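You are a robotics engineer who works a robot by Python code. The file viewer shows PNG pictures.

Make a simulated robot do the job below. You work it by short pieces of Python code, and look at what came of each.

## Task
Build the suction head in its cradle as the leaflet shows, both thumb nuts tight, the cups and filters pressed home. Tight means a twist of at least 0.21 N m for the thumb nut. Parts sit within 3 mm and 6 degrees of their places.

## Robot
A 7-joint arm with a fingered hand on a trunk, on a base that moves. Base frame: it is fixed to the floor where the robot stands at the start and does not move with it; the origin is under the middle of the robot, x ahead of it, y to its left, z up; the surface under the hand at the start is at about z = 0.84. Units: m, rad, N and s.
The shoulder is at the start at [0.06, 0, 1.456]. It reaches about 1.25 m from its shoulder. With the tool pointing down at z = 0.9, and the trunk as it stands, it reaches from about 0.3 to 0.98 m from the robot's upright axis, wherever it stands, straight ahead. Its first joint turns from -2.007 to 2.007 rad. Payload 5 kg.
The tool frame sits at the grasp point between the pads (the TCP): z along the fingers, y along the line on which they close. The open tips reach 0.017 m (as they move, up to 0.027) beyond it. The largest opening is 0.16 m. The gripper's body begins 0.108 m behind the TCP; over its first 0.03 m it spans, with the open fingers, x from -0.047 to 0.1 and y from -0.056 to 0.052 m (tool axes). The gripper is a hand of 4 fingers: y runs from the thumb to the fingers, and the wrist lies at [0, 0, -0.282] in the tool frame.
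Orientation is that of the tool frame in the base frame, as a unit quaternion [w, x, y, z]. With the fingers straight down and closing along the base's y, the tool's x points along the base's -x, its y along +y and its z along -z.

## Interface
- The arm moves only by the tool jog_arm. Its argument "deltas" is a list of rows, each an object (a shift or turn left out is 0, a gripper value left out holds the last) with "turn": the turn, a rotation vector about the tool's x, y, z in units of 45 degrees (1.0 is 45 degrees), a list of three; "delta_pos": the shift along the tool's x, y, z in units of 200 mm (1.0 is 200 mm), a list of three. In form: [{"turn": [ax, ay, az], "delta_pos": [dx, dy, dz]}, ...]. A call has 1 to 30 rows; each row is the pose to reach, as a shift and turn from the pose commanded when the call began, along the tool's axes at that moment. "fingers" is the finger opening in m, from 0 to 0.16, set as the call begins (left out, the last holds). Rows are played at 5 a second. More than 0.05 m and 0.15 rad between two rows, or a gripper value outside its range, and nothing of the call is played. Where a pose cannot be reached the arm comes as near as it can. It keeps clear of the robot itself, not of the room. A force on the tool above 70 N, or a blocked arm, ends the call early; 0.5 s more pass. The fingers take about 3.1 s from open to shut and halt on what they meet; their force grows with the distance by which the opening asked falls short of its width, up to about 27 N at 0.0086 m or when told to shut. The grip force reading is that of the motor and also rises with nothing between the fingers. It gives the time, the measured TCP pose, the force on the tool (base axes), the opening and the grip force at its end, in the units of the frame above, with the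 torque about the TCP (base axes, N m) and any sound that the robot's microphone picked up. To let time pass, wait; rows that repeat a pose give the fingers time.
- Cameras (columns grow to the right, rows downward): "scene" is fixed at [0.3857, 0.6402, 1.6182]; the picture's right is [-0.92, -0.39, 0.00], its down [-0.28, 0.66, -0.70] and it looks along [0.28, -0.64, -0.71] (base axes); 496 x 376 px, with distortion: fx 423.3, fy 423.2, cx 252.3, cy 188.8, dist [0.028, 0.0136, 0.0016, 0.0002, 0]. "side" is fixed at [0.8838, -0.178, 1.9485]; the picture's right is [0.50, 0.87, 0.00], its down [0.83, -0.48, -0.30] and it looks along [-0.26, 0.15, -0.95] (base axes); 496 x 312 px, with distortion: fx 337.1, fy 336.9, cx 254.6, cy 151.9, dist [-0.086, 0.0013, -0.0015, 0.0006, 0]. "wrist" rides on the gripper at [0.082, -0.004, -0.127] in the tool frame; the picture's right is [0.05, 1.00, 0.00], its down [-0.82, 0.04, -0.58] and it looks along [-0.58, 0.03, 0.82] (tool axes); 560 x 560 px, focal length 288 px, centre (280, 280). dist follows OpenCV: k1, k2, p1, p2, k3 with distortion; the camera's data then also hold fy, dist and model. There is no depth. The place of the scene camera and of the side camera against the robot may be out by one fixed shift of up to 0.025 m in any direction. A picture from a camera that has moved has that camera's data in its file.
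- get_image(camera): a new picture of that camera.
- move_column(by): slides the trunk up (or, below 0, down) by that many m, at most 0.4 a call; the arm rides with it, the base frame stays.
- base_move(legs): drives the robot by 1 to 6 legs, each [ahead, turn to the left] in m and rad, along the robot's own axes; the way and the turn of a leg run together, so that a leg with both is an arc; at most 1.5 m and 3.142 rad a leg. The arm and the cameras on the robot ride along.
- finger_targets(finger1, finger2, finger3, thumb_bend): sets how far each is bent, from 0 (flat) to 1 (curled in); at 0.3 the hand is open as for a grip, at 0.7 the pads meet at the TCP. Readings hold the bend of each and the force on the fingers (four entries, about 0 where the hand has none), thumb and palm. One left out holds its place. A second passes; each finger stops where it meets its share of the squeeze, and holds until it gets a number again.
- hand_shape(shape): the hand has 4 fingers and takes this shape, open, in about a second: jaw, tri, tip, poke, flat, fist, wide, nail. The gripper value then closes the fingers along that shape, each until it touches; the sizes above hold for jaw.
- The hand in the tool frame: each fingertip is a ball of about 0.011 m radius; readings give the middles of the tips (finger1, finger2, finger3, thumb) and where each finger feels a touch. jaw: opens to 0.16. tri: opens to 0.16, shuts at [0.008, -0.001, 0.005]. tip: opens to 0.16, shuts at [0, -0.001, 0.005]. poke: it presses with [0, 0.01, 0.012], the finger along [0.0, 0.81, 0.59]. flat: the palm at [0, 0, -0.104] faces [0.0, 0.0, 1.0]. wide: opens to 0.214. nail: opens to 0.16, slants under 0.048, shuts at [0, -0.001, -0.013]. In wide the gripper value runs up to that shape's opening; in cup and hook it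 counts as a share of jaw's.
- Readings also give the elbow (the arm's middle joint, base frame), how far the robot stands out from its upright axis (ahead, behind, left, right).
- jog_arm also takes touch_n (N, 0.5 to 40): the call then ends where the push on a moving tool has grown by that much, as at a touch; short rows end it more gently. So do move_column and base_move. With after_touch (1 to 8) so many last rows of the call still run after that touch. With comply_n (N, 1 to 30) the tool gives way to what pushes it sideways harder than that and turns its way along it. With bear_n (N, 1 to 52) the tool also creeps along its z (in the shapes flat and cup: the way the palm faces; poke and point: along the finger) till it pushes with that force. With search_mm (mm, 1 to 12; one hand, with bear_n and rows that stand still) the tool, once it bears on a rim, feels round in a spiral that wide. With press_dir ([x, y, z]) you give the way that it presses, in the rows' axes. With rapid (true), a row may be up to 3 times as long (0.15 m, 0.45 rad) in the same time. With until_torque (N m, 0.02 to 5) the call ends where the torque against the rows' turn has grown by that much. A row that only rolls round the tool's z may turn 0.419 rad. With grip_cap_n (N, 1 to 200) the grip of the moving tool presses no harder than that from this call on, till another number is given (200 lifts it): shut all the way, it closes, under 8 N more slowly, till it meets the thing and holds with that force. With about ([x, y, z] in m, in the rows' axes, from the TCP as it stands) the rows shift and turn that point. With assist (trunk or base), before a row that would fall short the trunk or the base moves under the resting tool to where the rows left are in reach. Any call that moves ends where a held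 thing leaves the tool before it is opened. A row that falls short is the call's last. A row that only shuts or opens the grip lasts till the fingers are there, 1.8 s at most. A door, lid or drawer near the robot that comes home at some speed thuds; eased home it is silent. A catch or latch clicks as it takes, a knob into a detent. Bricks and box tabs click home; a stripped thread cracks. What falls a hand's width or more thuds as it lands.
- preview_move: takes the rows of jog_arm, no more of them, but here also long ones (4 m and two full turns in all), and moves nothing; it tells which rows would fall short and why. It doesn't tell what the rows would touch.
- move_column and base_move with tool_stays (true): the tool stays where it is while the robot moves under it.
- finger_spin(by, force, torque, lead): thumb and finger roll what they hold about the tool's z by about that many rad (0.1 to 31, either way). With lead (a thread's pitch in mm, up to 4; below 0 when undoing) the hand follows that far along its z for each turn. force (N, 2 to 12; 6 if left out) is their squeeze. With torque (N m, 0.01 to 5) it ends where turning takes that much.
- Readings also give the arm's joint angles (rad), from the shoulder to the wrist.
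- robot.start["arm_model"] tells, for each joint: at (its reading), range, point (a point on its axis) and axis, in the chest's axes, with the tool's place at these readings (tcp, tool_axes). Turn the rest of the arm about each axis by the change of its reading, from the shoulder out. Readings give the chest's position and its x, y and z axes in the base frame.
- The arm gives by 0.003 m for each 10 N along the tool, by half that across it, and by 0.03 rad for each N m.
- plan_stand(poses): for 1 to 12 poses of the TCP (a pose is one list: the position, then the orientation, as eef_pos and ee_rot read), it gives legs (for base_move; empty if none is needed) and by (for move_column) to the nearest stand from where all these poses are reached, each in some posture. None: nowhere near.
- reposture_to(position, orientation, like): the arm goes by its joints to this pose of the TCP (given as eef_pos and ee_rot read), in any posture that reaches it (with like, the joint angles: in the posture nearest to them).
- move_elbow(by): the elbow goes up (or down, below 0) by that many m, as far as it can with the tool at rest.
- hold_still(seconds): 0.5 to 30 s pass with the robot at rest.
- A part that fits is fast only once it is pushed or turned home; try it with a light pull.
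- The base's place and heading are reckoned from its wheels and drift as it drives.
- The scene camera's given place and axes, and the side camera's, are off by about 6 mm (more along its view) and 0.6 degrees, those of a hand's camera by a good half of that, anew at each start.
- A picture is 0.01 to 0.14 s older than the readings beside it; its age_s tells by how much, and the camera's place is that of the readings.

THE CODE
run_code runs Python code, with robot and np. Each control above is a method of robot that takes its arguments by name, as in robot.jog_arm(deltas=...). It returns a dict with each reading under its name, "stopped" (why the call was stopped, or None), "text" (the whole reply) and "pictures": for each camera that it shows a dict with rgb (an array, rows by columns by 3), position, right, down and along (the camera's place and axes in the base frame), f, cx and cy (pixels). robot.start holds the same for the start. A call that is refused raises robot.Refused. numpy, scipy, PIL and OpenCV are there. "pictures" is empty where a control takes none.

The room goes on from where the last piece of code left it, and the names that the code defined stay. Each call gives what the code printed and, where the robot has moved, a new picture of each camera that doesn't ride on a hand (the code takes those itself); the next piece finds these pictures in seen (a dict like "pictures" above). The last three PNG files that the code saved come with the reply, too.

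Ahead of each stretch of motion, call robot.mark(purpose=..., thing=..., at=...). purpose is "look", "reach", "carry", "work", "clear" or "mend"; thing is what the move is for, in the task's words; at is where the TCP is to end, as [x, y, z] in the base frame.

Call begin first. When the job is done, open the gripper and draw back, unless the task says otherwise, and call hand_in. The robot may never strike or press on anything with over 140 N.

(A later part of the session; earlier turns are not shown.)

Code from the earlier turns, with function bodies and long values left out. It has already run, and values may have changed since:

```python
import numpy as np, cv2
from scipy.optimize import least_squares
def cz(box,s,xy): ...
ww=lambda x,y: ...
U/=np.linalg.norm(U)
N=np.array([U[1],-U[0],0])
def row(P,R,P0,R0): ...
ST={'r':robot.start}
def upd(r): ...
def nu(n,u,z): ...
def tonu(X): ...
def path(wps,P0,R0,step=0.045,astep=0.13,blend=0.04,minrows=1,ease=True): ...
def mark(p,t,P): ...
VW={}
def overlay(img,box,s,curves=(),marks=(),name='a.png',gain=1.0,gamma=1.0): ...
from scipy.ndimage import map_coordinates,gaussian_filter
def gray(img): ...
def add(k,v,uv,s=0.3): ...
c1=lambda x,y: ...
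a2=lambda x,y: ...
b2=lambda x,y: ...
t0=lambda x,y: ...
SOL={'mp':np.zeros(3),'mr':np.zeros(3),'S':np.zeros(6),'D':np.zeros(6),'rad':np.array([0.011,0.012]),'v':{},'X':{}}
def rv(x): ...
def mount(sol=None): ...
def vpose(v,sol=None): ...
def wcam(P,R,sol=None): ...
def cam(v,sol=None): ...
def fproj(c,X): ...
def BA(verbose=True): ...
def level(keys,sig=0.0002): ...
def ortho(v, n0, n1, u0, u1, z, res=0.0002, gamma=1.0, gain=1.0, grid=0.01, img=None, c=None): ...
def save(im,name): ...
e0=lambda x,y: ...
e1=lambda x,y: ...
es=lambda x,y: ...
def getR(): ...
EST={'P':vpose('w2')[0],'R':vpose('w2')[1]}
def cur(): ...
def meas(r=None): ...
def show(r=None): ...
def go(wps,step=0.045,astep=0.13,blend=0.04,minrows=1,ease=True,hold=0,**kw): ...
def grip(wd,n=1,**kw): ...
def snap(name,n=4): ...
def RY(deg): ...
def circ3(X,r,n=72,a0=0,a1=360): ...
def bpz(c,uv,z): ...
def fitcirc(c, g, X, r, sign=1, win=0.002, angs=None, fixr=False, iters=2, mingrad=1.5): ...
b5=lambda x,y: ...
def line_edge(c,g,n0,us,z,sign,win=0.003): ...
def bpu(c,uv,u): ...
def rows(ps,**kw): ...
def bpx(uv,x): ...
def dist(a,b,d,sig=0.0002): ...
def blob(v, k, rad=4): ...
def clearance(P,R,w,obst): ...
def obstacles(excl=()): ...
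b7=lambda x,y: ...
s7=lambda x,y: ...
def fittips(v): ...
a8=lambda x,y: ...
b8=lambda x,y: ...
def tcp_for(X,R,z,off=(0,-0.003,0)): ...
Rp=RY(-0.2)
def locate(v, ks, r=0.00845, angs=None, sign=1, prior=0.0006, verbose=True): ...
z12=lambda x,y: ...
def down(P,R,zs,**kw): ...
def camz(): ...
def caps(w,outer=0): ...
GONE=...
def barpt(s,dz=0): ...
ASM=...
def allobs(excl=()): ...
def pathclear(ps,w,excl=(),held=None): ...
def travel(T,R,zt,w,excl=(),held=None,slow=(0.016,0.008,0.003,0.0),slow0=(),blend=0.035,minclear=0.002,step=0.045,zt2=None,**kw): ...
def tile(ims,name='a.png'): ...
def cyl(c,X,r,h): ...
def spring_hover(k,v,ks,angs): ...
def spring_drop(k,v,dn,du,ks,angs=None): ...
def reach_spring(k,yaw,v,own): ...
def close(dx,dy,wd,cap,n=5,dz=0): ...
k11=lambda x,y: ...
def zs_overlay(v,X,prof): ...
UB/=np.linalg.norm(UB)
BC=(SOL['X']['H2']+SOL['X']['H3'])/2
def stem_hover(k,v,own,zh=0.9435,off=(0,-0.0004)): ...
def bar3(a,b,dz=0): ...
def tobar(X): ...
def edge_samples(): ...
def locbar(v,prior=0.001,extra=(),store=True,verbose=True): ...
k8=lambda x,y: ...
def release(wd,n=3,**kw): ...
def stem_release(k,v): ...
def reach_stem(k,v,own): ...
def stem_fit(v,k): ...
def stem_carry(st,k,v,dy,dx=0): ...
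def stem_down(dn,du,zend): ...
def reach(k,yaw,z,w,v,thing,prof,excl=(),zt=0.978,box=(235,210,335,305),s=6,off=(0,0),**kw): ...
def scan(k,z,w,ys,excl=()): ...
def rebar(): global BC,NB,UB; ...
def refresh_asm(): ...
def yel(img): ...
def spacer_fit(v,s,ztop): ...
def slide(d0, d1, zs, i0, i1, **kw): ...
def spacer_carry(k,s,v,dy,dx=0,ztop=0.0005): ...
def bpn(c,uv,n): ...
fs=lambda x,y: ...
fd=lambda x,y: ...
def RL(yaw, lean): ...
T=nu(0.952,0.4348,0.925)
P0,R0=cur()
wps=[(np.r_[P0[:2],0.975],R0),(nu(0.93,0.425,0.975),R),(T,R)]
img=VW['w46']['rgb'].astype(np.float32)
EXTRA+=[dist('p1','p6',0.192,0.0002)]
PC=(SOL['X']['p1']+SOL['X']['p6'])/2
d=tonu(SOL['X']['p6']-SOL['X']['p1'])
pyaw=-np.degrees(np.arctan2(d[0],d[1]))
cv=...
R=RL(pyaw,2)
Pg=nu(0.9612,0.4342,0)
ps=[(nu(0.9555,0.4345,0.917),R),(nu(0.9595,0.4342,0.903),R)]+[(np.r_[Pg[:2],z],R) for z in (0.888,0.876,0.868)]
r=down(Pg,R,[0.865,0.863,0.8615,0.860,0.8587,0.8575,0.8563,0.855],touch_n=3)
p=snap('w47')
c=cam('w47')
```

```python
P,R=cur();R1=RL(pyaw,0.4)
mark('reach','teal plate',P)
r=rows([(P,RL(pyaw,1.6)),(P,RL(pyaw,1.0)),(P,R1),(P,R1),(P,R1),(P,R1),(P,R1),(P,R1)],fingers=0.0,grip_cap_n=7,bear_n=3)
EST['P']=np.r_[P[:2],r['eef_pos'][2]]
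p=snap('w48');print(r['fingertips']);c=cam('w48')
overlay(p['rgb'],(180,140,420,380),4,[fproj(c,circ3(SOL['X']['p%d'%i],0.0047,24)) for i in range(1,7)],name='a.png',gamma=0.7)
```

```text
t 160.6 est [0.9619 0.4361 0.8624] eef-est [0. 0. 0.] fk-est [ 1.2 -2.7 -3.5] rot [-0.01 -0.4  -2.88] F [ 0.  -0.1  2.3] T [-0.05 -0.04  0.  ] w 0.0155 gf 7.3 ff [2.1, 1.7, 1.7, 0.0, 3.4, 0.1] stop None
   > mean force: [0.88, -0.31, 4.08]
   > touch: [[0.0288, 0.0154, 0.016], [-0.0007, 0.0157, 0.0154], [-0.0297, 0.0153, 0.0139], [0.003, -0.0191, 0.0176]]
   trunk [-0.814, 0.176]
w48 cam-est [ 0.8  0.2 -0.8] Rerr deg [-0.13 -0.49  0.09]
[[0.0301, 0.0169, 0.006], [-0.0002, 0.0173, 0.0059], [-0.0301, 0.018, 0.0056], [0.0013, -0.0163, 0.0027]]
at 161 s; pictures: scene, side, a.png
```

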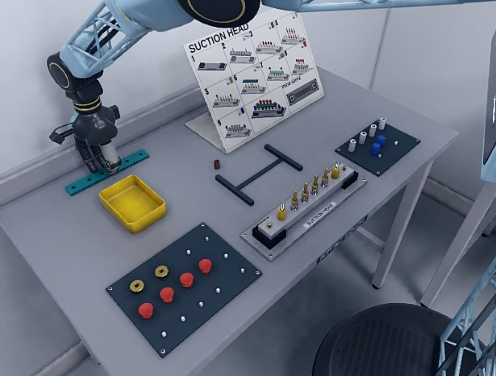

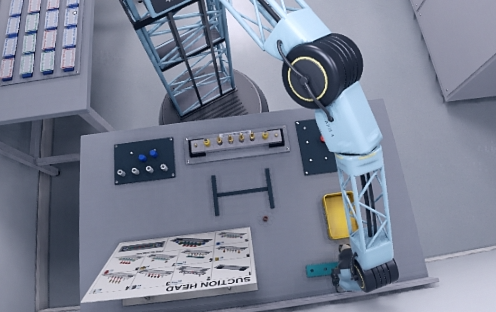

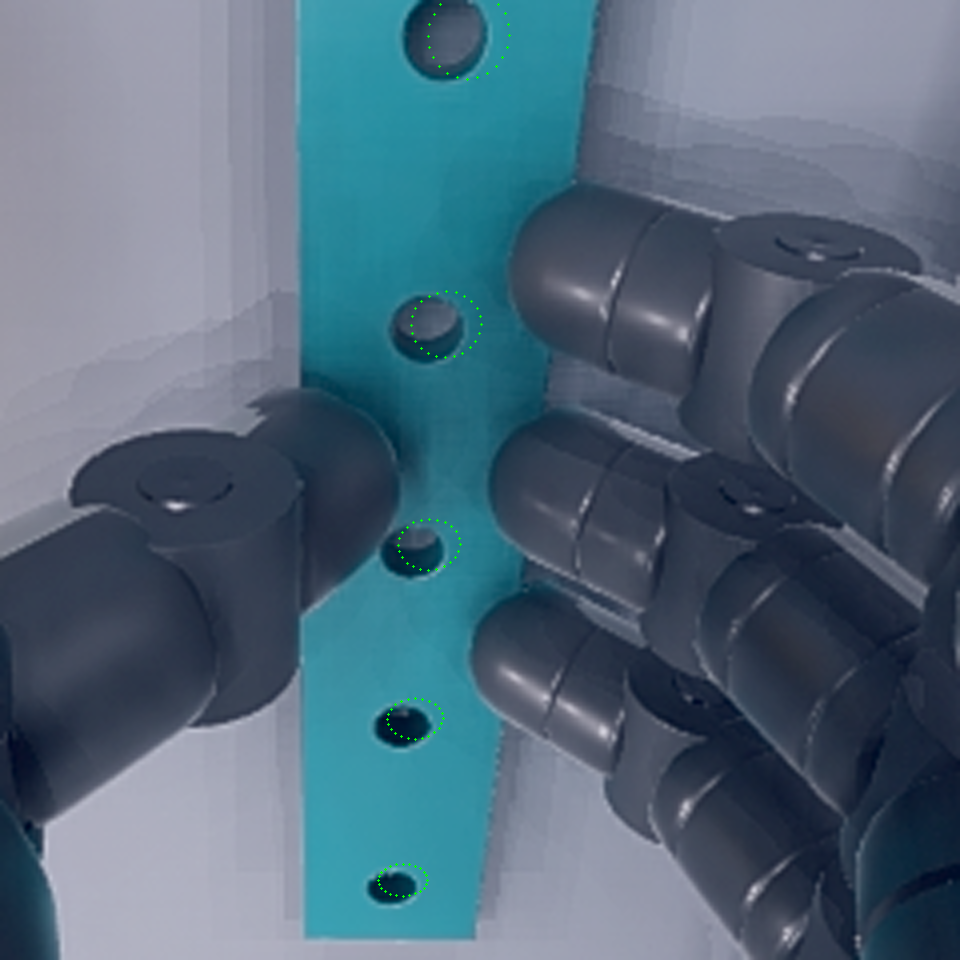

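```python
P,R=cur();mark('carry','teal plate onto the studs and stems',np.r_[BC[:2],0.93])
r=rows([(P+[0,0,d],R) for d in (0,0.001,0.0025,0.0045,0.007,0.007,0.007)],grip_cap_n=10)
p=snap('w49');print(r['fingertips'])
def plate_fit(v,ks=(1,2,3,4,5,6),X0=None,verbose=True):
    # plate pose in the tool frame from its holes
    img=VW[v]['rgb'].astype(np.float32);g=img[:,:,1];t=wcam(np.zeros(3),np.eye(3))
    S=np.array([-0.096,-0.054,-0.018,0.018,0.054,0.096]);x=np.array(PL if X0 is None else X0,float)
    def pose(x): return x[:3],rv([0,0,x[3]])@rv([0,x[4],0])
    for it,win in enumerate([3.0,2.0,1.5]):
        o,Rm=pose(x);E=[]
        for k in ks:
            for a in np.radians(np.arange(0,360,10)):
                d=np.array([np.cos(a),np.sin(a),0]);E.append((np.array([S[k-1],0,0])+0.00475*d,d,1))
        for s in np.r_[np.arange(-0.108,-0.05,0.003),np.arange(0.045,0.105,0.003)]:
            E.append((np.array([s,0.017,0]),np.array([0,1.,0]),0));E.append((np.array([s,-0.017,0]),np.array([0,-1.,0]),0))
        teal=np.clip((img[:,:,1]+img[:,:,2]-2*img[:,:,0])/(img.sum(2)/3+10),0,1.2)*100
        M=[]
        for X,d,hole in E:
            tt=np.cross(d,[0,0,1]);uv=fproj(t,o+np.array([X,X+tt*1e-4,X+d*1e-4])@Rm.T)
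            if uv[0].min()<7 or uv[0].max()>553: continue
            a=uv[1]-uv[0];nn=np.array([a[1],-a[0]]);nn/=np.linalg.norm(nn);nn*=np.sign(nn@(uv[2]-uv[0]))
            s=np.arange(-win-2,win+2.01,0.1);q=uv[0]+np.outer(s,nn);val=map_coordinates(g if hole else teal,[q[:,1],q[:,0]],order=1)
            dv=np.gradient(gaussian_filter(val,5,mode='nearest'),0.1)*(1 if hole else -1);i=np.argmax(dv[20:-20])+20
            if dv[i]>8 and 20<i<len(s)-21: M.append((X,nn,q[i]))
        XX=np.array([m[0] for m in M]);nn=np.array([m[1] for m in M]);q=np.array([m[2] for m in M])
        def f(x):
            o,Rm=pose(x);return ((fproj(t,o+XX@Rm.T)-q)*nn).sum(1)/0.3
        sol=least_squares(f,x,x_scale=[1e-3]*3+[1e-2]*2,loss='cauchy');x=sol.x
    if verbose: print('plate',v,'mm',np.round(x[:3]*1e3,2),'yaw,pitch deg',np.round(np.degrees(x[3:]),2),'n',len(M),'res',round(np.median(np.abs(sol.fun))*0.3,2))
    return x
PL=np.array([0,-0.0018,0.0152,0,0]);PL=plate_fit('w48');PL=plate_fit('w49')
overlay(p['rgb'],(180,140,420,380),3,name='a.png',gamma=0.7)
```

```text
t 162.0 est [0.9612 0.4342 0.8694] eef-est [ 0.7  2.3 -2.7] fk-est [ 1.  -1.  -5.4] rot [-0.01 -0.4  -2.88] F [-0.6  0.3 -0.4] T [-0.02  0.01  0.  ] w 0.0148 gf 10.6 ff [2.4, 1.2, 1.4, 0.0, 5.0, 0.1] stop None
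   > mean force: [-0.09, 0.25, -1.26]
   > touch: [[0.0276, 0.0151, 0.017], [-0.0022, 0.0155, 0.0179], [-0.0323, 0.0151, 0.0167], [0.003, -0.0192, 0.0179]]
   trunk [-0.814, 0.176]
w49 cam-est [ 1.2  1.  -2.4] Rerr deg [-0.05 -0.37  0.16]
[[0.0301, 0.0169, 0.006], [-0.0002, 0.0173, 0.0059], [-0.03, 0.0175, 0.006], [0.0013, -0.0163, 0.0027]]
plate w48 mm [ 0.19 -1.93 14.38] yaw,pitch deg [-0.22  0.17] n 294 res 0.2
plate w49 mm [ 0.21 -2.22 14.62] yaw,pitch deg [-0.15 -0.01] n 288 res 0.2
at 162 s; pictures: scene, side, a.png
```

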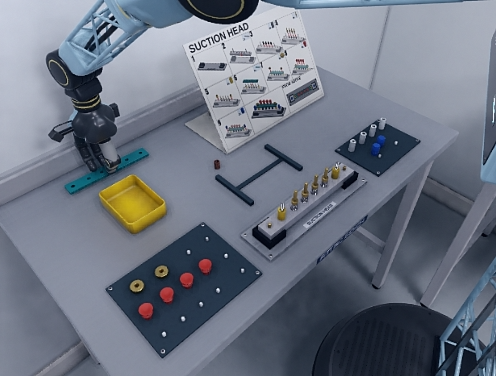

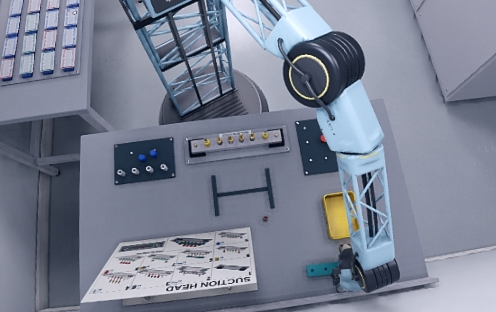

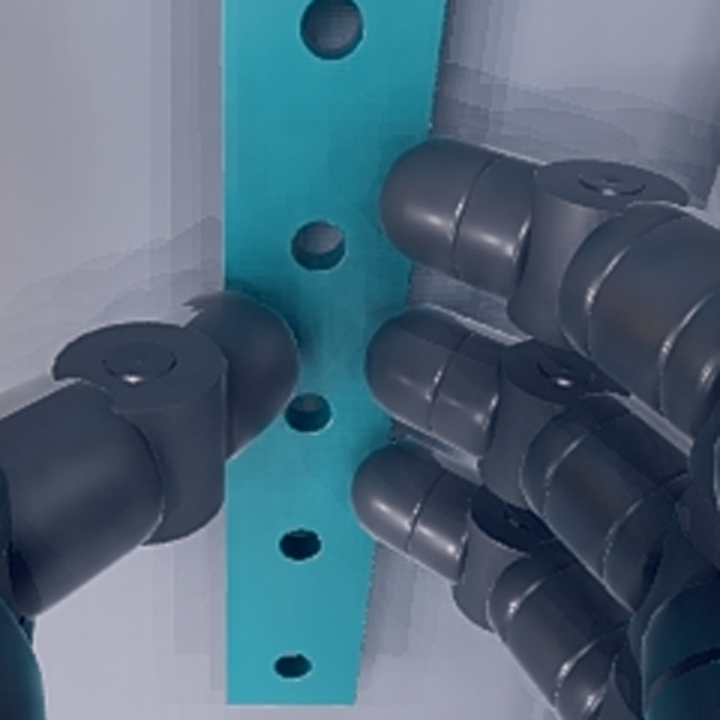

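```python
p=snap('w50');PL=plate_fit('w50')
assert PL[2]<0.0152
byaw=-np.degrees(np.arctan2(UB@N,UB@U));print(byaw)
Rq=RL(byaw-0.15-0.15,0.2)
T=bar3(0,0)-Rq@np.array([PL[0],PL[1],0]);T[2]=0.9625
P0,R0=cur()
wps=[(P0+nu(-0.008,0,0.075),R0),(nu(0.80,0.335,0.975),RL(-1.8,0.3)),(np.r_[T[:2],0.982],Rq),(T+[0,0,0.006],Rq)]
ps=[(P0+[0,0,0.004],R0)]+path(wps,P0+[0,0,0.004],R0,0.03,0.13,0.04)+[(T+[0,0,0.002],Rq),(T,Rq)];print(len(ps))
r=rows(ps)
p=snap('w51');PL=plate_fit('w51');locbar('w51')
overlay(p['rgb'],(200,0,400,420),3,name='a.png',gamma=0.8)
```

```text
w50 cam-est [ 1.2  1.  -2.4] Rerr deg [-0.05 -0.37  0.16]
plate w50 mm [ 0.21 -2.22 14.61] yaw,pitch deg [-0.15  0.  ] n 288 res 0.2
-0.3583469931326486
24
t 167.3 est [0.5168 0.1588 0.9625] eef-est [ 0.2  1.8 -4.8] fk-est [-0.  -1.3 -9. ] rot [-0.   -0.2  -0.66] F [-0.5 -0.4 -0.6] T [ 0.03 -0.01 -0.02] w 0.0147 gf 9.9 ff [1.9, 1.3, 1.4, 0.1, 4.6, 0.0] stop None
   > touch: [[0.0299, 0.0157, 0.0186], [-0.0013, 0.0153, 0.0167], [-0.0326, 0.0145, 0.0172], [0.0017, -0.0188, 0.0174]]
   trunk [-0.814, 0.176]
w51 cam-est [ 0.6  0.4 -4.7] Rerr deg [ 0.01 -0.47  0.01]
plate w51 mm [ 0.11 -2.08 15.02] yaw,pitch deg [-0.08 -0.11] n 270 res 0.2
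locbar w51 d [ 0.16  0.   -0.01] before [0. 0. 0.] n 5 ends 0 res 0.0 sd [0.41 0.93 1.  ]
at 167 s; pictures: scene, side, a.png
```

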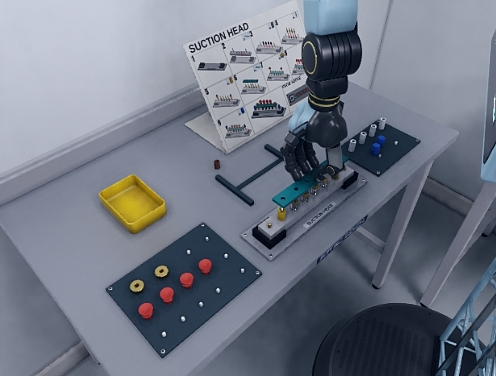

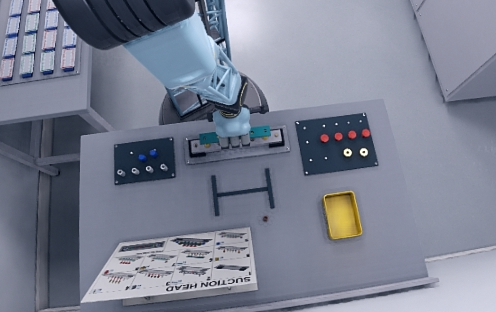

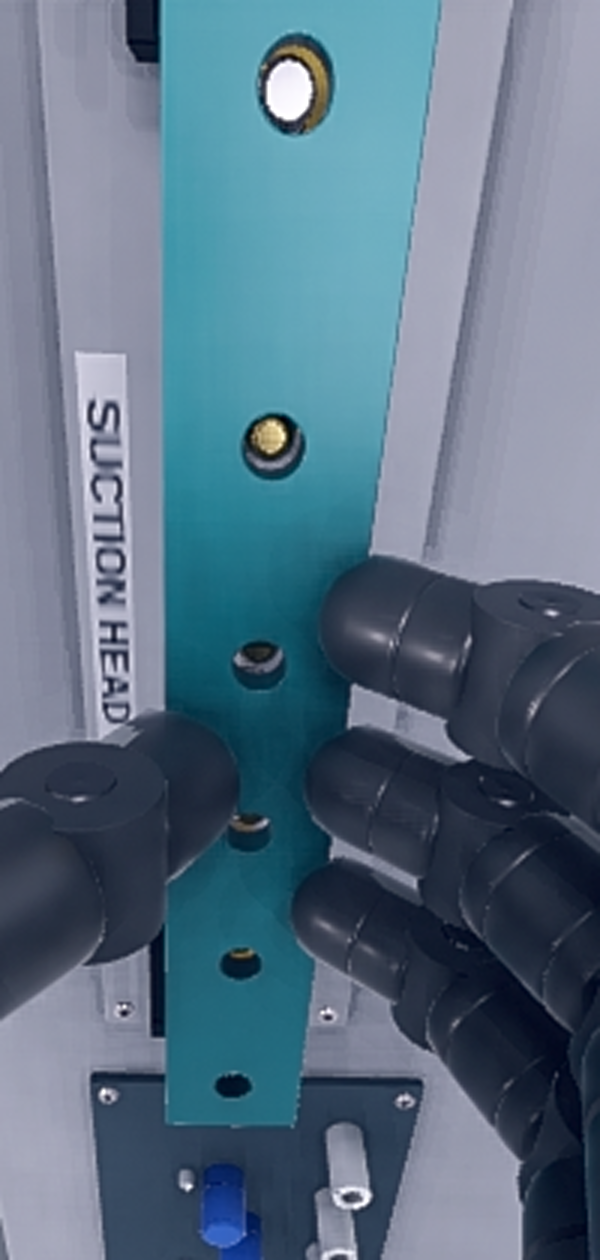

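```python
EST['P'][2]-=0.0042;VW['w51']['P'][2]-=0.0042;SOL['v']['w51']=np.zeros(6)
def locpts(v,obs,prior=0.0012):
    SOL['v'][v]=np.zeros(6);c=cam(v)
    def f(d):
        cc=dict(c);cc['position']=c['position']+d
        return np.r_[np.concatenate([(fproj(cc,X)[0]-uv)/s for X,uv,s in obs]),d/prior]
    o=least_squares(f,np.zeros(3),x_scale=1e-3,loss='soft_l1');SOL['v'][v]=np.r_[o.x,0,0,0];print('locpts',v,np.round(tonu(o.x)*1e3,2),np.round(o.fun[:-3],1));return o.x
c=cam('w51');g=gray(VW['w51']['rgb']);q3=lambda x,y:np.array(cz((200,0),3,(x,y)))
Xs,r,E,e=fitcirc(c,g,bar3(0,0.096,0.0497),0.0028,-1,0.0015,iters=3);print(np.round(tobar(Xs)*1e3,2),r,e)
Xp,r,E,e=fitcirc(c,g,bar3(0,0.054,0.056),0.0027,-1,0.0012,iters=3);print(np.round(tobar(Xp)*1e3,2),r,e)
obs=[(bar3(0,0.096,0.0497),fproj(c,Xs)[0],0.25),(bar3(0,0.054,0.056),fproj(c,Xp)[0],0.8),(SOL['X']['cr_c'],q3(124,1010),0.4),(SOL['X']['cr_d'],q3(327,1015),0.4),(SOL['X']['tB2'],q3(108,1096),0.4),(SOL['X']['tB1'],q3(404,1101),0.4)]
locpts('w51',obs)
def plate_err(v):
    P,R=vpose(v);Rm=R@rv([0,0,PL[3]])@rv([0,PL[4],0]);o=P+R@PL[:3]
    for s in (-0.096,-0.054,0.054,0.096): print(s,np.round((tobar(o+Rm@np.array([s,0,0.006]))-[0,s,0])*1e3,2))
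plate_err('w51');c=cam('w51')
tile([overlay(VW['w51']['rgb'],(278,5,318,50),12,[fproj(c,circ3(bar3(0,0.096,0.0497),0.003,24))],name=None),overlay(VW['w51']['rgb'],(272,125,312,170),12,[fproj(c,circ3(bar3(0,0.054,0.056),0.003,24))],name=None)])
```

```text
[ 0.41 96.49 49.7 ] 0.0030964714025094944 0.045950780765493825
[ 0.3  54.34 56.  ] 0.0023244607874921917 0.09717964730780868
locpts w51 [-0.39 -0.44 -0.41] [ 0.   0.1  0.3 -0.1 -0.7  0.   0.7 -0.  -0.6 -0.  -0.  -0.3]
-0.096 [-0.36 -0.55 55.57]
-0.054 [-0.21 -0.55 55.49]
0.054 [ 0.19 -0.55 55.31]
0.096 [ 0.34 -0.55 55.23]
at 167 s; pictures: a.png
```

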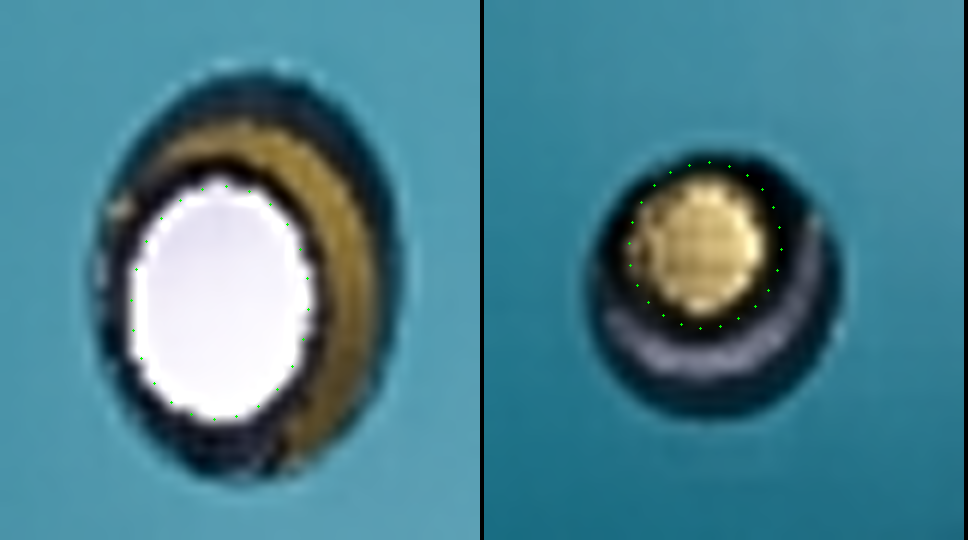

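```python
P,R=cur();R=rv([0,0,np.radians(0.15)])@R;P=P+nu(-0.0001,0.0005,0)
r=down(P,R,[0.9578,0.9565,0.955,0.9533,0.9515,0.9497,0.9477,0.945,0.9415,0.938,0.935,0.933,0.9315,0.9303,0.9293],touch_n=4)
p=snap('w52');PL=plate_fit('w52')
overlay(p['rgb'],(200,0,400,440),2.5,name='a.png',gamma=0.8)
```

```text
t 170.7 est [0.5166 0.1604 0.9317] eef-est [0. 0. 0.] fk-est [ 0.4 -2.1 -3.2] rot [-0.   -0.2  -0.51] F [-0.1 -0.4  0.7] T [ 0.04  0.01 -0.01] w 0.0147 gf 10.3 ff [2.9, 1.6, 1.5, 0.0, 5.0, 0.0] stop stopped in row 15: the force on the tool changed by as much as was asked; the commanded pose now lies on the row's line, as far along as the tool got
   > touch: [[0.0302, 0.0155, 0.0172], [-0.0014, 0.0148, 0.0167], [-0.0316, 0.0146, 0.017], [0.0014, -0.0189, 0.0181]]
   > stopped in row 15: the force on the tool changed by as much as was asked; the commanded pose now lies on the row's line, as far along as the tool got
   trunk [-0.814, 0.176]
w52 cam-est [0.6 1.1 0.4] Rerr deg [ 0.04 -0.45 -0.14]
plate w52 mm [ 0.09 -2.07 15.17] yaw,pitch deg [-0.13 -0.06] n 178 res 0.3
at 171 s; pictures: scene, side, a.png
```

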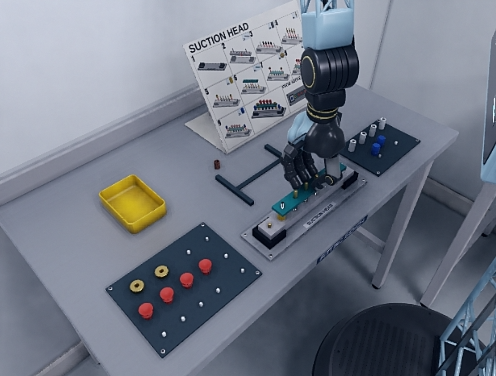

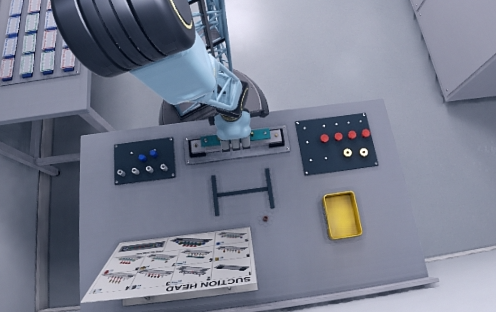

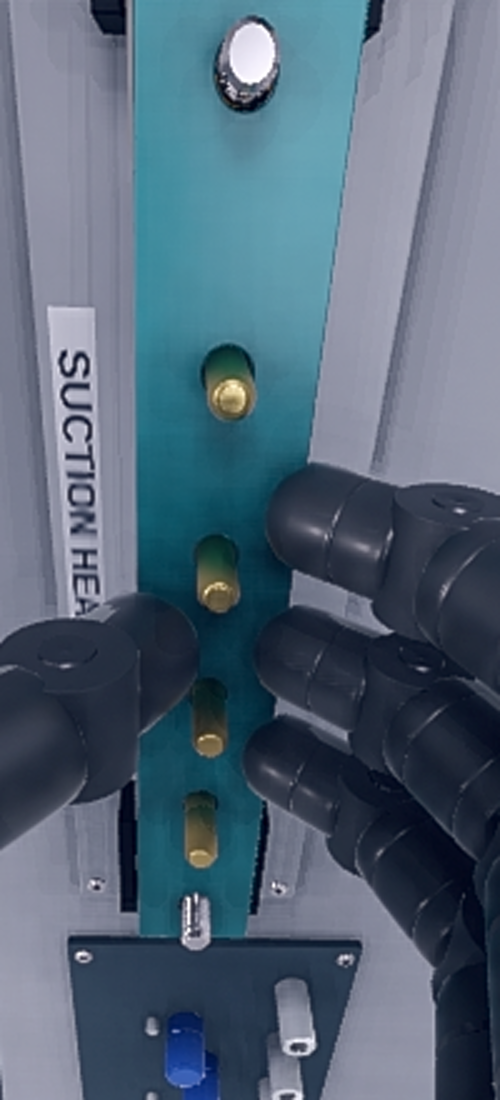

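```python
EST['P'][2]=0.9312
mark('clear','teal plate on the spacers',EST['P'])
r=upd(robot.hand_shape(shape='tip'));show(r)
p=snap('w53');c=cam('w53');img=p['rgb'].astype(np.float32);g=gray(img)
Xs,r,E,e=fitcirc(c,g,bar3(0,0.096,0.0497),0.003,-1,0.0015,iters=3);print(np.round(tobar(Xs)*1e3,2),r,e)
q25=lambda x,y:np.array(cz((200,0),2.5,(x,y)))
a=overlay(p['rgb'],(220,0,380,440),2.5,[fproj(c,np.array([bar3(a_,b_,0.034) for a_ in(-0.017,0.017) for b_ in np.arange(-0.111,0.112,0.006)]))]+[(fproj(c,circ3(bar3(0,s,0.056),0.003,16)),1) for s in(-.054,-.018,.018,.054)],name=None,gamma=0.8)
c=cam('w40');npf=[(0.8613,0.0145),(0.8533,0.0145),(0.8445,0.008)]
b=overlay(VW['w40']['rgb'],(355,50,560,220),4.5,zs_overlay('w40',SOL['X']['nut1'],npf)+zs_overlay('w40',SOL['X']['nut2'],npf),name=None,gamma=0.6)
tile([a,b])
overlay(VW['w43']['rgb'],(170,250,460,460),4,name='b.png',gamma=0.7)
```

```text
t 171.6 est [0.5167 0.1593 0.9312] eef-est [-0.   1.1  0.3] fk-est [ 0.4 -1.7 -2.7] rot [-0.   -0.2  -0.51] F [-0.2 -0.4 -0.2] T [-0.    0.01 -0.01] w 0.1599 gf 0.1 ff [0.0, 0.0, 0.1, 0.0, 0.0, 0.0] stop None
   trunk [-0.814, 0.176]
w53 cam-est [0.5 1.1 0.6] Rerr deg [ 0.01 -0.45 -0.14]
[ 0.33 96.62 49.7 ] 0.003030082818122061 0.03758545918054268
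at 172 s; pictures: scene, side, a.png, b.png
```

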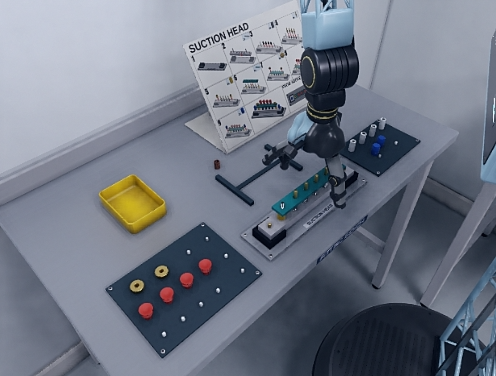

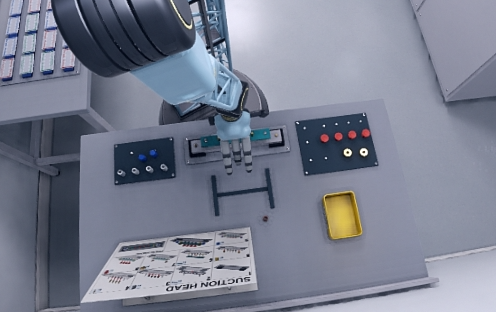

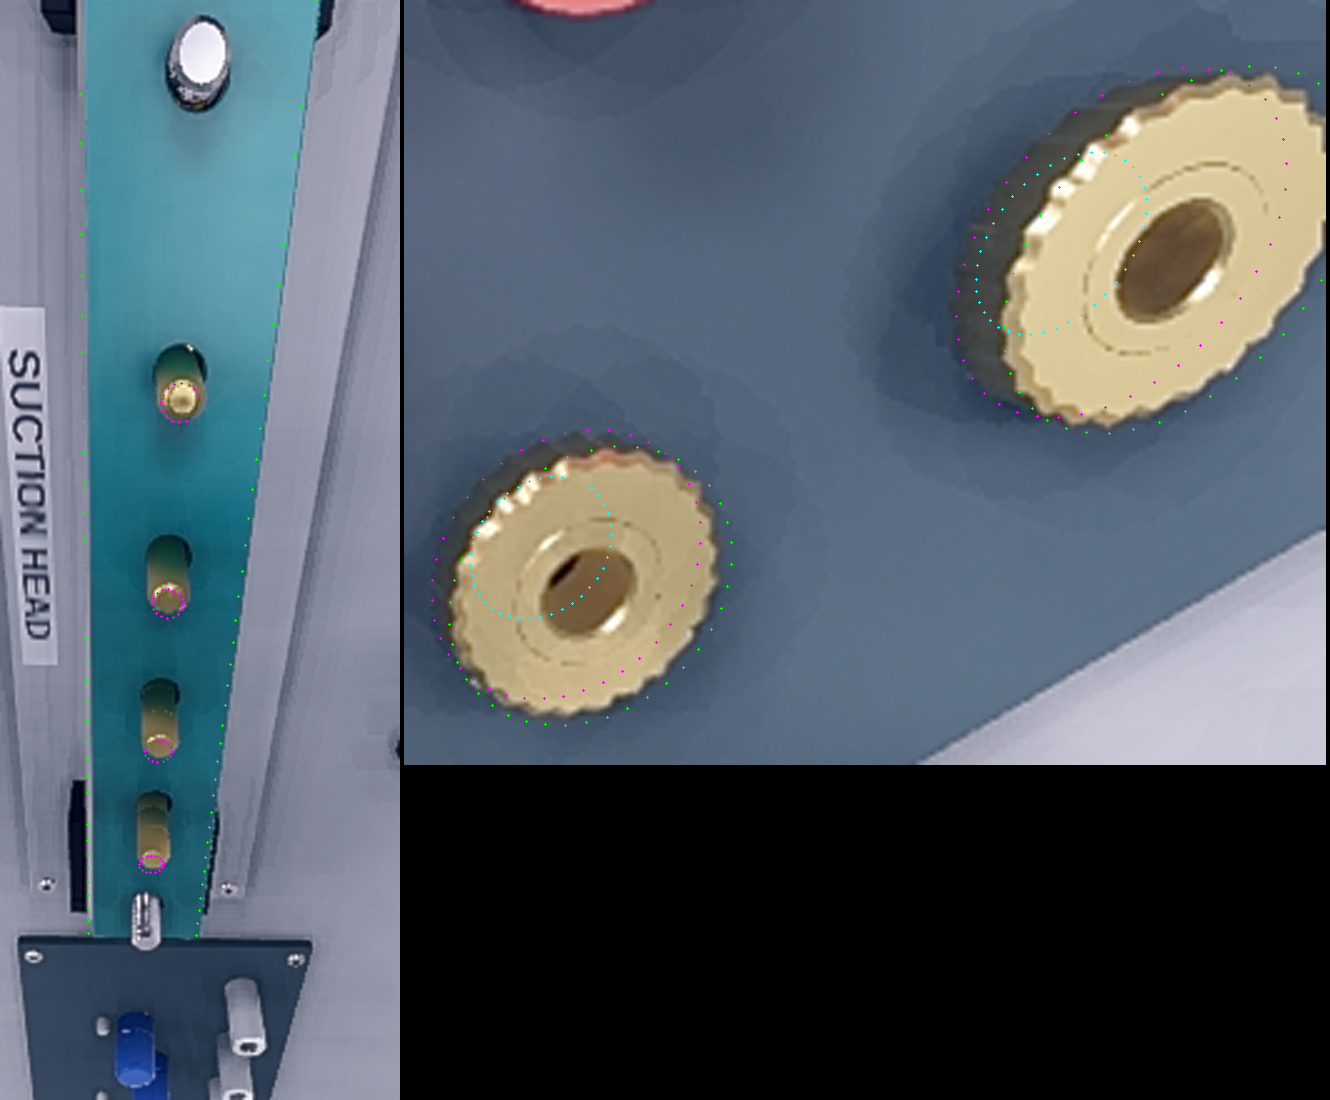

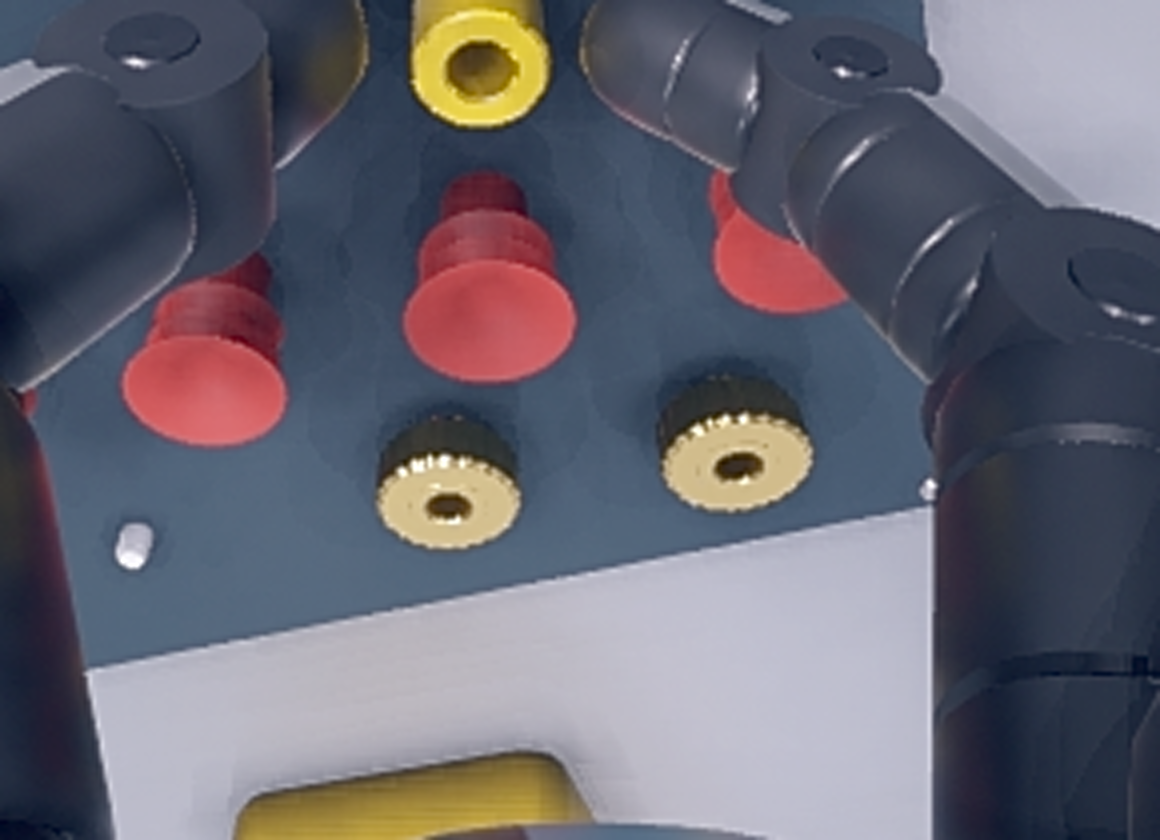

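```python
q43=lambda x,y:cz((170,250),4,(x,y));c=cam('w43');img=VW['w43']['rgb'].astype(np.float32)
add('nut1','w43',q43(448,506),.3);add('nut2','w43',q43(738,466),.3)
for k in ['cup2','cup3']:
    X,r,E,e=fitcirc(c,img[:,:,0],SOL['X'][k],0.013,-1,0.002,iters=3,angs=np.r_[np.arange(-110,70,5)],fixr=True);print(k,tonu(X-SOL['X'][k])*1e3,len(E),e);add(k,'w43',fproj(c,X)[0],0.3)
add('tA4','w43',q43(930,489),.8)
VW['w43']['sp']=0.001
BA(False);rebar();refresh_asm();print(SOL['v']['w43'],tonu(BC))
for k in ['cup1','cup2','cup3','cup4','nut1','nut2','sp2','tA1']: print(k,tonu(SOL['X'][k]))
zn=SOL['X']['nut1'][2];zc=SOL['X']['cup3'][2]
npf=[(zn,0.014),(zn-0.010,0.014),(0.8445,0.008)]
cpf=[(zc,0.013),(zc-0.009,0.0105),(zc-0.015,0.0105),(0.8445,0.007)]
overlay(VW['w43']['rgb'],(255,285,385,395),9,zs_overlay('w43',SOL['X']['nut1'],npf)+zs_overlay('w43',SOL['X']['nut2'],npf)+zs_overlay('w43',SOL['X']['cup3'],cpf),name='a.png',gamma=0.6)
OUTER=1
for k in ['nut1','nut2']: scan(k,0.8635,0.037,range(-90,91,10))
```

```text
cup2 [ 1.1171 -0.3722  0.    ] 36 0.09811349760894487
cup3 [0.945  0.1338 0.    ] 36 0.10389599438942812
cost 92.7 n 793 mount mm [-0.7058 -4.5442 -0.6647] +- [0.3231 0.3479 0.5977] deg [-0.0788 -0.1942  0.1586] +- [0.0693 0.0619 0.0548] rad [0.0105 0.0122]
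[-0.0009  0.     -0.0006  0.0001 -0.      0.0001] [0.5145 0.159  0.8814]
cup1 [0.5422 0.4542 0.8739]
cup2 [0.5425 0.5022 0.874 ]
cup3 [0.5429 0.5503 0.8739]
cup4 [0.5442 0.5978 0.874 ]
nut1 [0.5998 0.5242 0.8616]
nut2 [0.6062 0.5796 0.8616]
sp2 [0.4987 0.5633 0.8727]
tA1 [0.6461 0.3775 0.8468]
nut1 -90:-4.4(nut2,2) -80:-1.7(nut2,2) -70:2.9(nut2,2) -60:8.5(nut2,2) -50:2.8(cup3,3) -40:-2.7(cup3,3) -30:-5.6(cup3,3) -20:-8.3(yt0_3,6) -10:-3.1(cup3,3) 0:-5.4(yt9_0,4) 10:-5.6(yt0_3,4) 20:-6.6(cup2,3) 30:-5.7(cup2,3) 40:-1.9(cup2,3) 50:4.2(cup2,3) 60:3.6(nut2,0) 70:-0.2(nut2,0) 80:-2.0(nut2,0) 90:-1.7(nut2,0)
nut2 -90:-1.7(nut1,0) -80:0.9(nut1,0) -70:5.1(nut1,0) -60:10.4(nut1,0) -50:9.1(yt0_3,6) -40:3.1(cup4,3) -30:-2.0(cup4,3) -20:-4.5(cup4,3) -10:-4.1(cup4,3) 0:-0.8(cup4,3) 10:2.6(cup3,3) 20:-0.4(cup3,3) 30:-0.3(cup3,3) 40:2.7(cup3,3) 50:6.7(nut1,2) 60:1.3(nut1,2) 70:-2.8(nut1,2) 80:-4.8(nut1,2) 90:-4.4(nut1,2)
at 172 s; pictures: a.png
```

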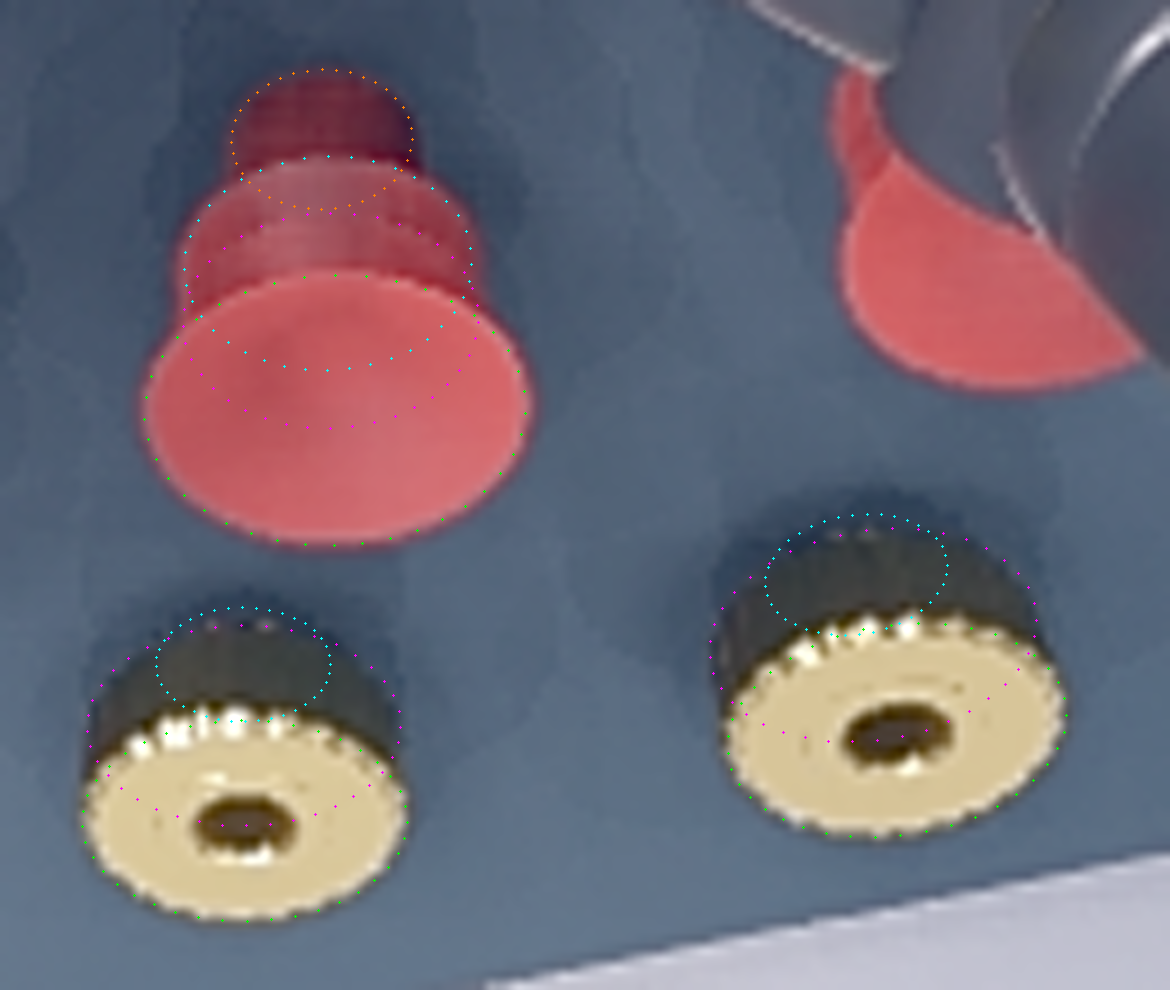

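```python
ASM['plate']=(bar3(0,0,0.034),0.017)
for i,s in enumerate(np.arange(-0.096,0.097,0.016)): ASM['plate%d'%i]=(bar3(0,s,0.034),0.018)
npf=[(0.8616,0.014),(0.8516,0.014),(0.8616,0.0048)]
EST['P']+=nu(-0.0003,-0.0005,0)
tile([reach('nut1',-60,0.870,0.038,'w54','thumb nut',npf,excl=[k for k in ASM if k.startswith(('plate','C','S','P'))],box=(225,200,345,300),grip_cap_n=200,slow=(0.03,0.014,0.005,0.0),step=0.04)])
print(ST['r']['fingertips'])
```

```text
rows 17 clear (np.float64(0.009405951416335592), 'nut2', 2, 16)
t 176.0 est [0.5998 0.5242 0.87  ] eef-est [-1.1  0.7  1.7] fk-est [ 0.1 -1.3 -2.6] rot [  0.   0. -60.] F [ 0.1 -0.4 -0.1] T [ 0.04  0.02 -0.01] w 0.0392 gf 0.1 ff [0.0, 0.1, 0.1, 0.0, 0.0, 0.0] stop None
   trunk [-0.814, 0.176]
w54 cam-est [0.9 1.3 1.6] Rerr deg [ 0.03 -0.36  0.03]
[[0.0296, 0.1223, -0.0133], [-0.0005, 0.0291, 0.006], [-0.0304, 0.1219, -0.0133], [-0.0005, -0.0318, 0.0041]]
at 176 s; pictures: scene, side, a.png
```

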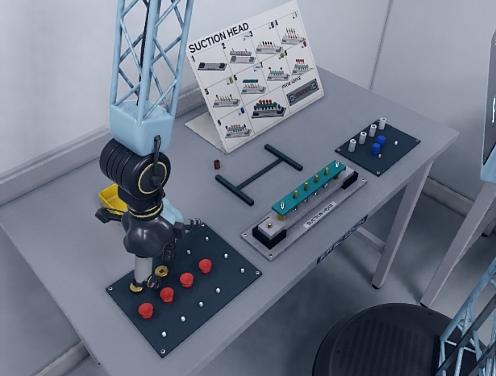

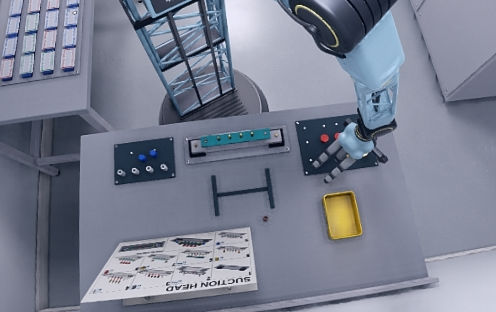

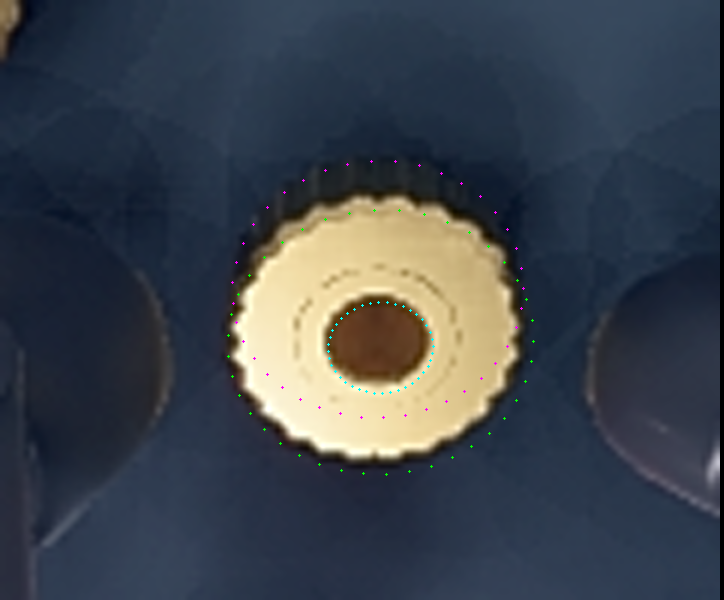

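```python
EST['P'][2]+=0.0014
def nut_fit(v,s,ztop,img_out=True):
    c=cam(v);P,R=vpose(v);img=VW[v]['rgb'];H=bar3(0,s);m=yel(img)
    X0=P+R@np.array([0,-0.0008,0]);X0[2]=P[2]-ztop
    X,r,E,e=fitcirc(c,gray(img),X0,0.0046,1,0.0025,iters=4)
    Xo,ro,E2,e2=fitcirc(c,gray(img),X,0.0138,-1,0.0015,angs=np.r_[np.arange(40,141,4),np.arange(220,321,4)],iters=3)
    print('nut hole',np.round((tobar(X)-tobar(H))*1e3,2),round(r*1e3,2),round(e,2),'rim',np.round((tobar(Xo)-tobar(H))*1e3,2),round(ro*1e3,2),round(e2,2),'tool',np.round(R.T@(Xo-P)*1e3,2))
    Q=np.r_[H[:2],X[2]]
    cv=[fproj(c,circ3(Q,0.014,48)),fproj(c,circ3(Q,0.0046,24)),(fproj(c,circ3(Q-[0,0,0.0105],0.014,48)),1),(fproj(c,circ3(H+[0,0,0.034],0.004,24)),2),(fproj(c,circ3(H+[0,0,.0497],0.003,24)),3)]
    return overlay(img,(240,195,335,305),7,cv,name=None,gamma=0.7)
P,R=cur();P=P+R@np.array([0.0003,-0.0002,0])
r=down(P,R,[0.869,0.867,0.8658,0.865],touch_n=2.5)
p=snap('w55');im0=overlay(p['rgb'],(225,200,345,300),5,zs_overlay('w55',SOL['X']['nut1'],npf),name=None,gamma=0.7)
r=close(0,0,0.016,10,n=4);assert r['finger forces'][1]>4
p=snap('w56');im1=overlay(p['rgb'],(225,200,345,300),5,zs_overlay('w56',SOL['X']['nut1'],npf),name=None,gamma=0.7)
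tile([im0,im1])
```

```text
t 177.1 est [0.6    0.5245 0.865 ] eef-est [-0.2  1.9  0.6] fk-est [-0.4 -1.  -3.7] rot [  0.   0. -60.] F [-0.5  0.6 -0.7] T [ 0.02 -0.01  0.01] w 0.0392 gf 0.0 ff [0.1, 0.0, 0.1, 0.1, 0.0, 0.0] stop None
   trunk [-0.814, 0.176]
w55 cam-est [-0.1  1.2  1.2] Rerr deg [-0.01 -0.32 -0.01]
t 179.0 est [0.6    0.5245 0.865 ] eef-est [-0.2  1.9  0.7] fk-est [-0.3  0.5 -2.5] rot [  0.   0. -60.] F [ 0.3  0.  -0.3] T [ 0.02  0.04 -0.01] w 0.0253 gf 10.0 ff [0.0, 7.9, 0.1, 0.0, 8.0, 0.0] stop None
   > mean force: [0.03, 0.27, 0.08]
   > touch: [-, [0.0006, 0.0136, 0.0046], -, [-0.0009, -0.0143, 0.0043]]
   trunk [-0.814, 0.176]
w56 cam-est [0.  1.3 1.3] Rerr deg [-0.01 -0.34 -0.01]
at 179 s; pictures: scene, side, a.png
```

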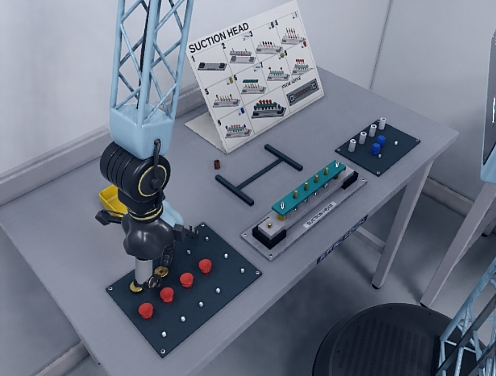

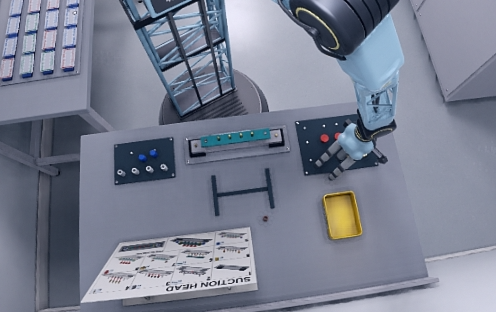

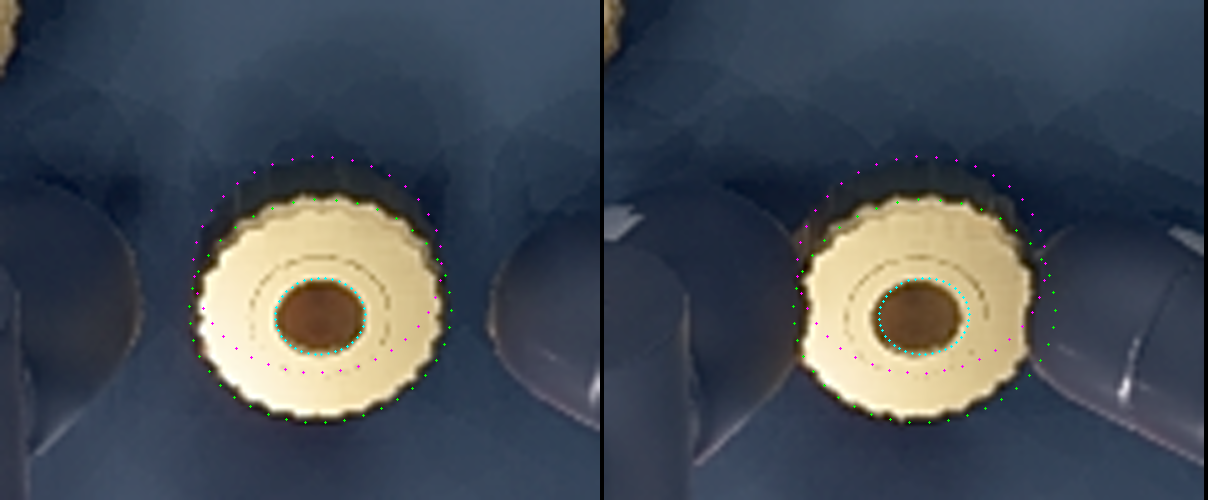

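```python
def screw(v,k,rad=3.2):
    # centre of a screw head: bright ring with a dark socket
    g=gray(VW[v]['rgb']);c=cam(v);uv=fproj(c,SOL['X'][k])[0]
    if uv.min()<8 or uv.max()>552: return None
    return uv
q53=lambda x,y:np.array(cz((220,0),2.5,(x,y)))
c=cam('w53');g=gray(VW['w53']['rgb'])
Xs,r,E,e=fitcirc(c,g,bar3(0,0.096,0.0497),0.003,-1,0.0015,iters=3)
locpts('w53',[(bar3(0,0.096,0.0497),fproj(c,Xs)[0],0.25),(SOL['X']['cr_c'],q53(46,885),0.4),(SOL['X']['cr_d'],q53(228,889),0.4),(SOL['X']['tB2'],q53(33,957),0.4),(SOL['X']['tB1'],q53(296,960),0.4)])
c=cam('w53');ims=[]
for s in (-.054,-.018,.018,.054):
    uv=fproj(c,bar3(0,s,0.056))[0].astype(int);ims.append(overlay(VW['w53']['rgb'],(uv[0]-14,uv[1]-30,uv[0]+14,uv[1]+14),9,[fproj(c,circ3(bar3(0,s,0.056),0.0028,16)),(fproj(c,circ3(bar3(0,s,0.034),0.0047,16)),1)],name=None,gamma=0.7))
tile(ims,'b.png')
GONE.add('nut1')
T=tcp_for(bar3(0,-0.096),Rp,0.954,(0,-0.0006));mark('carry','thumb nut onto the far stud',np.r_[T[:2],0.945])
travel(T,Rp,0.982,0.026,held=(0.014,0.020),blend=0.03,slow=(0.012,0.005,0.0015,0.0),slow0=(0.004,0.014),minclear=0.001)
p=snap('w57');locbar('w57');c=cam('w57')
a=nut_fit('w57',-0.096,0.0038)
b=overlay(p['rgb'],(220,40,380,400),2.5,[fproj(c,circ3(bar3(0,s,0.056),0.0028,16)) for s in(-.054,-.018,.018)]+[fproj(c,np.array([SOL['X'][k] for k in('cr_c','cr_d','tB1','tB2')]))],name=None,gamma=0.7)
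tile([a,b])
```

```text
locpts w53 [-0.39 -0.74  1.01] [-0.3 -0.   1.   0.1  0.8  0.1  0.5 -0.1 -0.6  0.5]
rows 19 clear (np.float64(0.002904462280711506), 'studR', 'held', 18)
t 183.9 est [0.5146 0.063  0.954 ] eef-est [ 0.8  1.4 -1.6] fk-est [ 0.2 -0.7 -5.2] rot [ 0.   0.  -0.2] F [ 0.  1. -1.] T [-0.04 -0.01  0.02] w 0.0246 gf 9.9 ff [0.1, 7.9, 0.1, 0.0, 7.8, 0.1] stop None
   > touch: [-, [0.0008, 0.0136, 0.0046], -, [-0.001, -0.015, 0.0043]]
   trunk [-0.814, 0.176]
w57 cam-est [ 0.8  0.2 -1.4] Rerr deg [-0.29 -0.17 -0.27]
locbar w57 d [ 1.08  0.21 -0.02] before [0. 0. 0.] n 19 ends 0 res 0.12 sd [0.47 1.08 0.85]
nut hole [ 0.83 -0.08 68.79] 4.46 0.11 rim [ 0.95 -0.14 68.79] 13.87 0.15 tool [-0.34 -0.74  3.8 ]
at 184 s; pictures: scene, side, b.png, a.png
```

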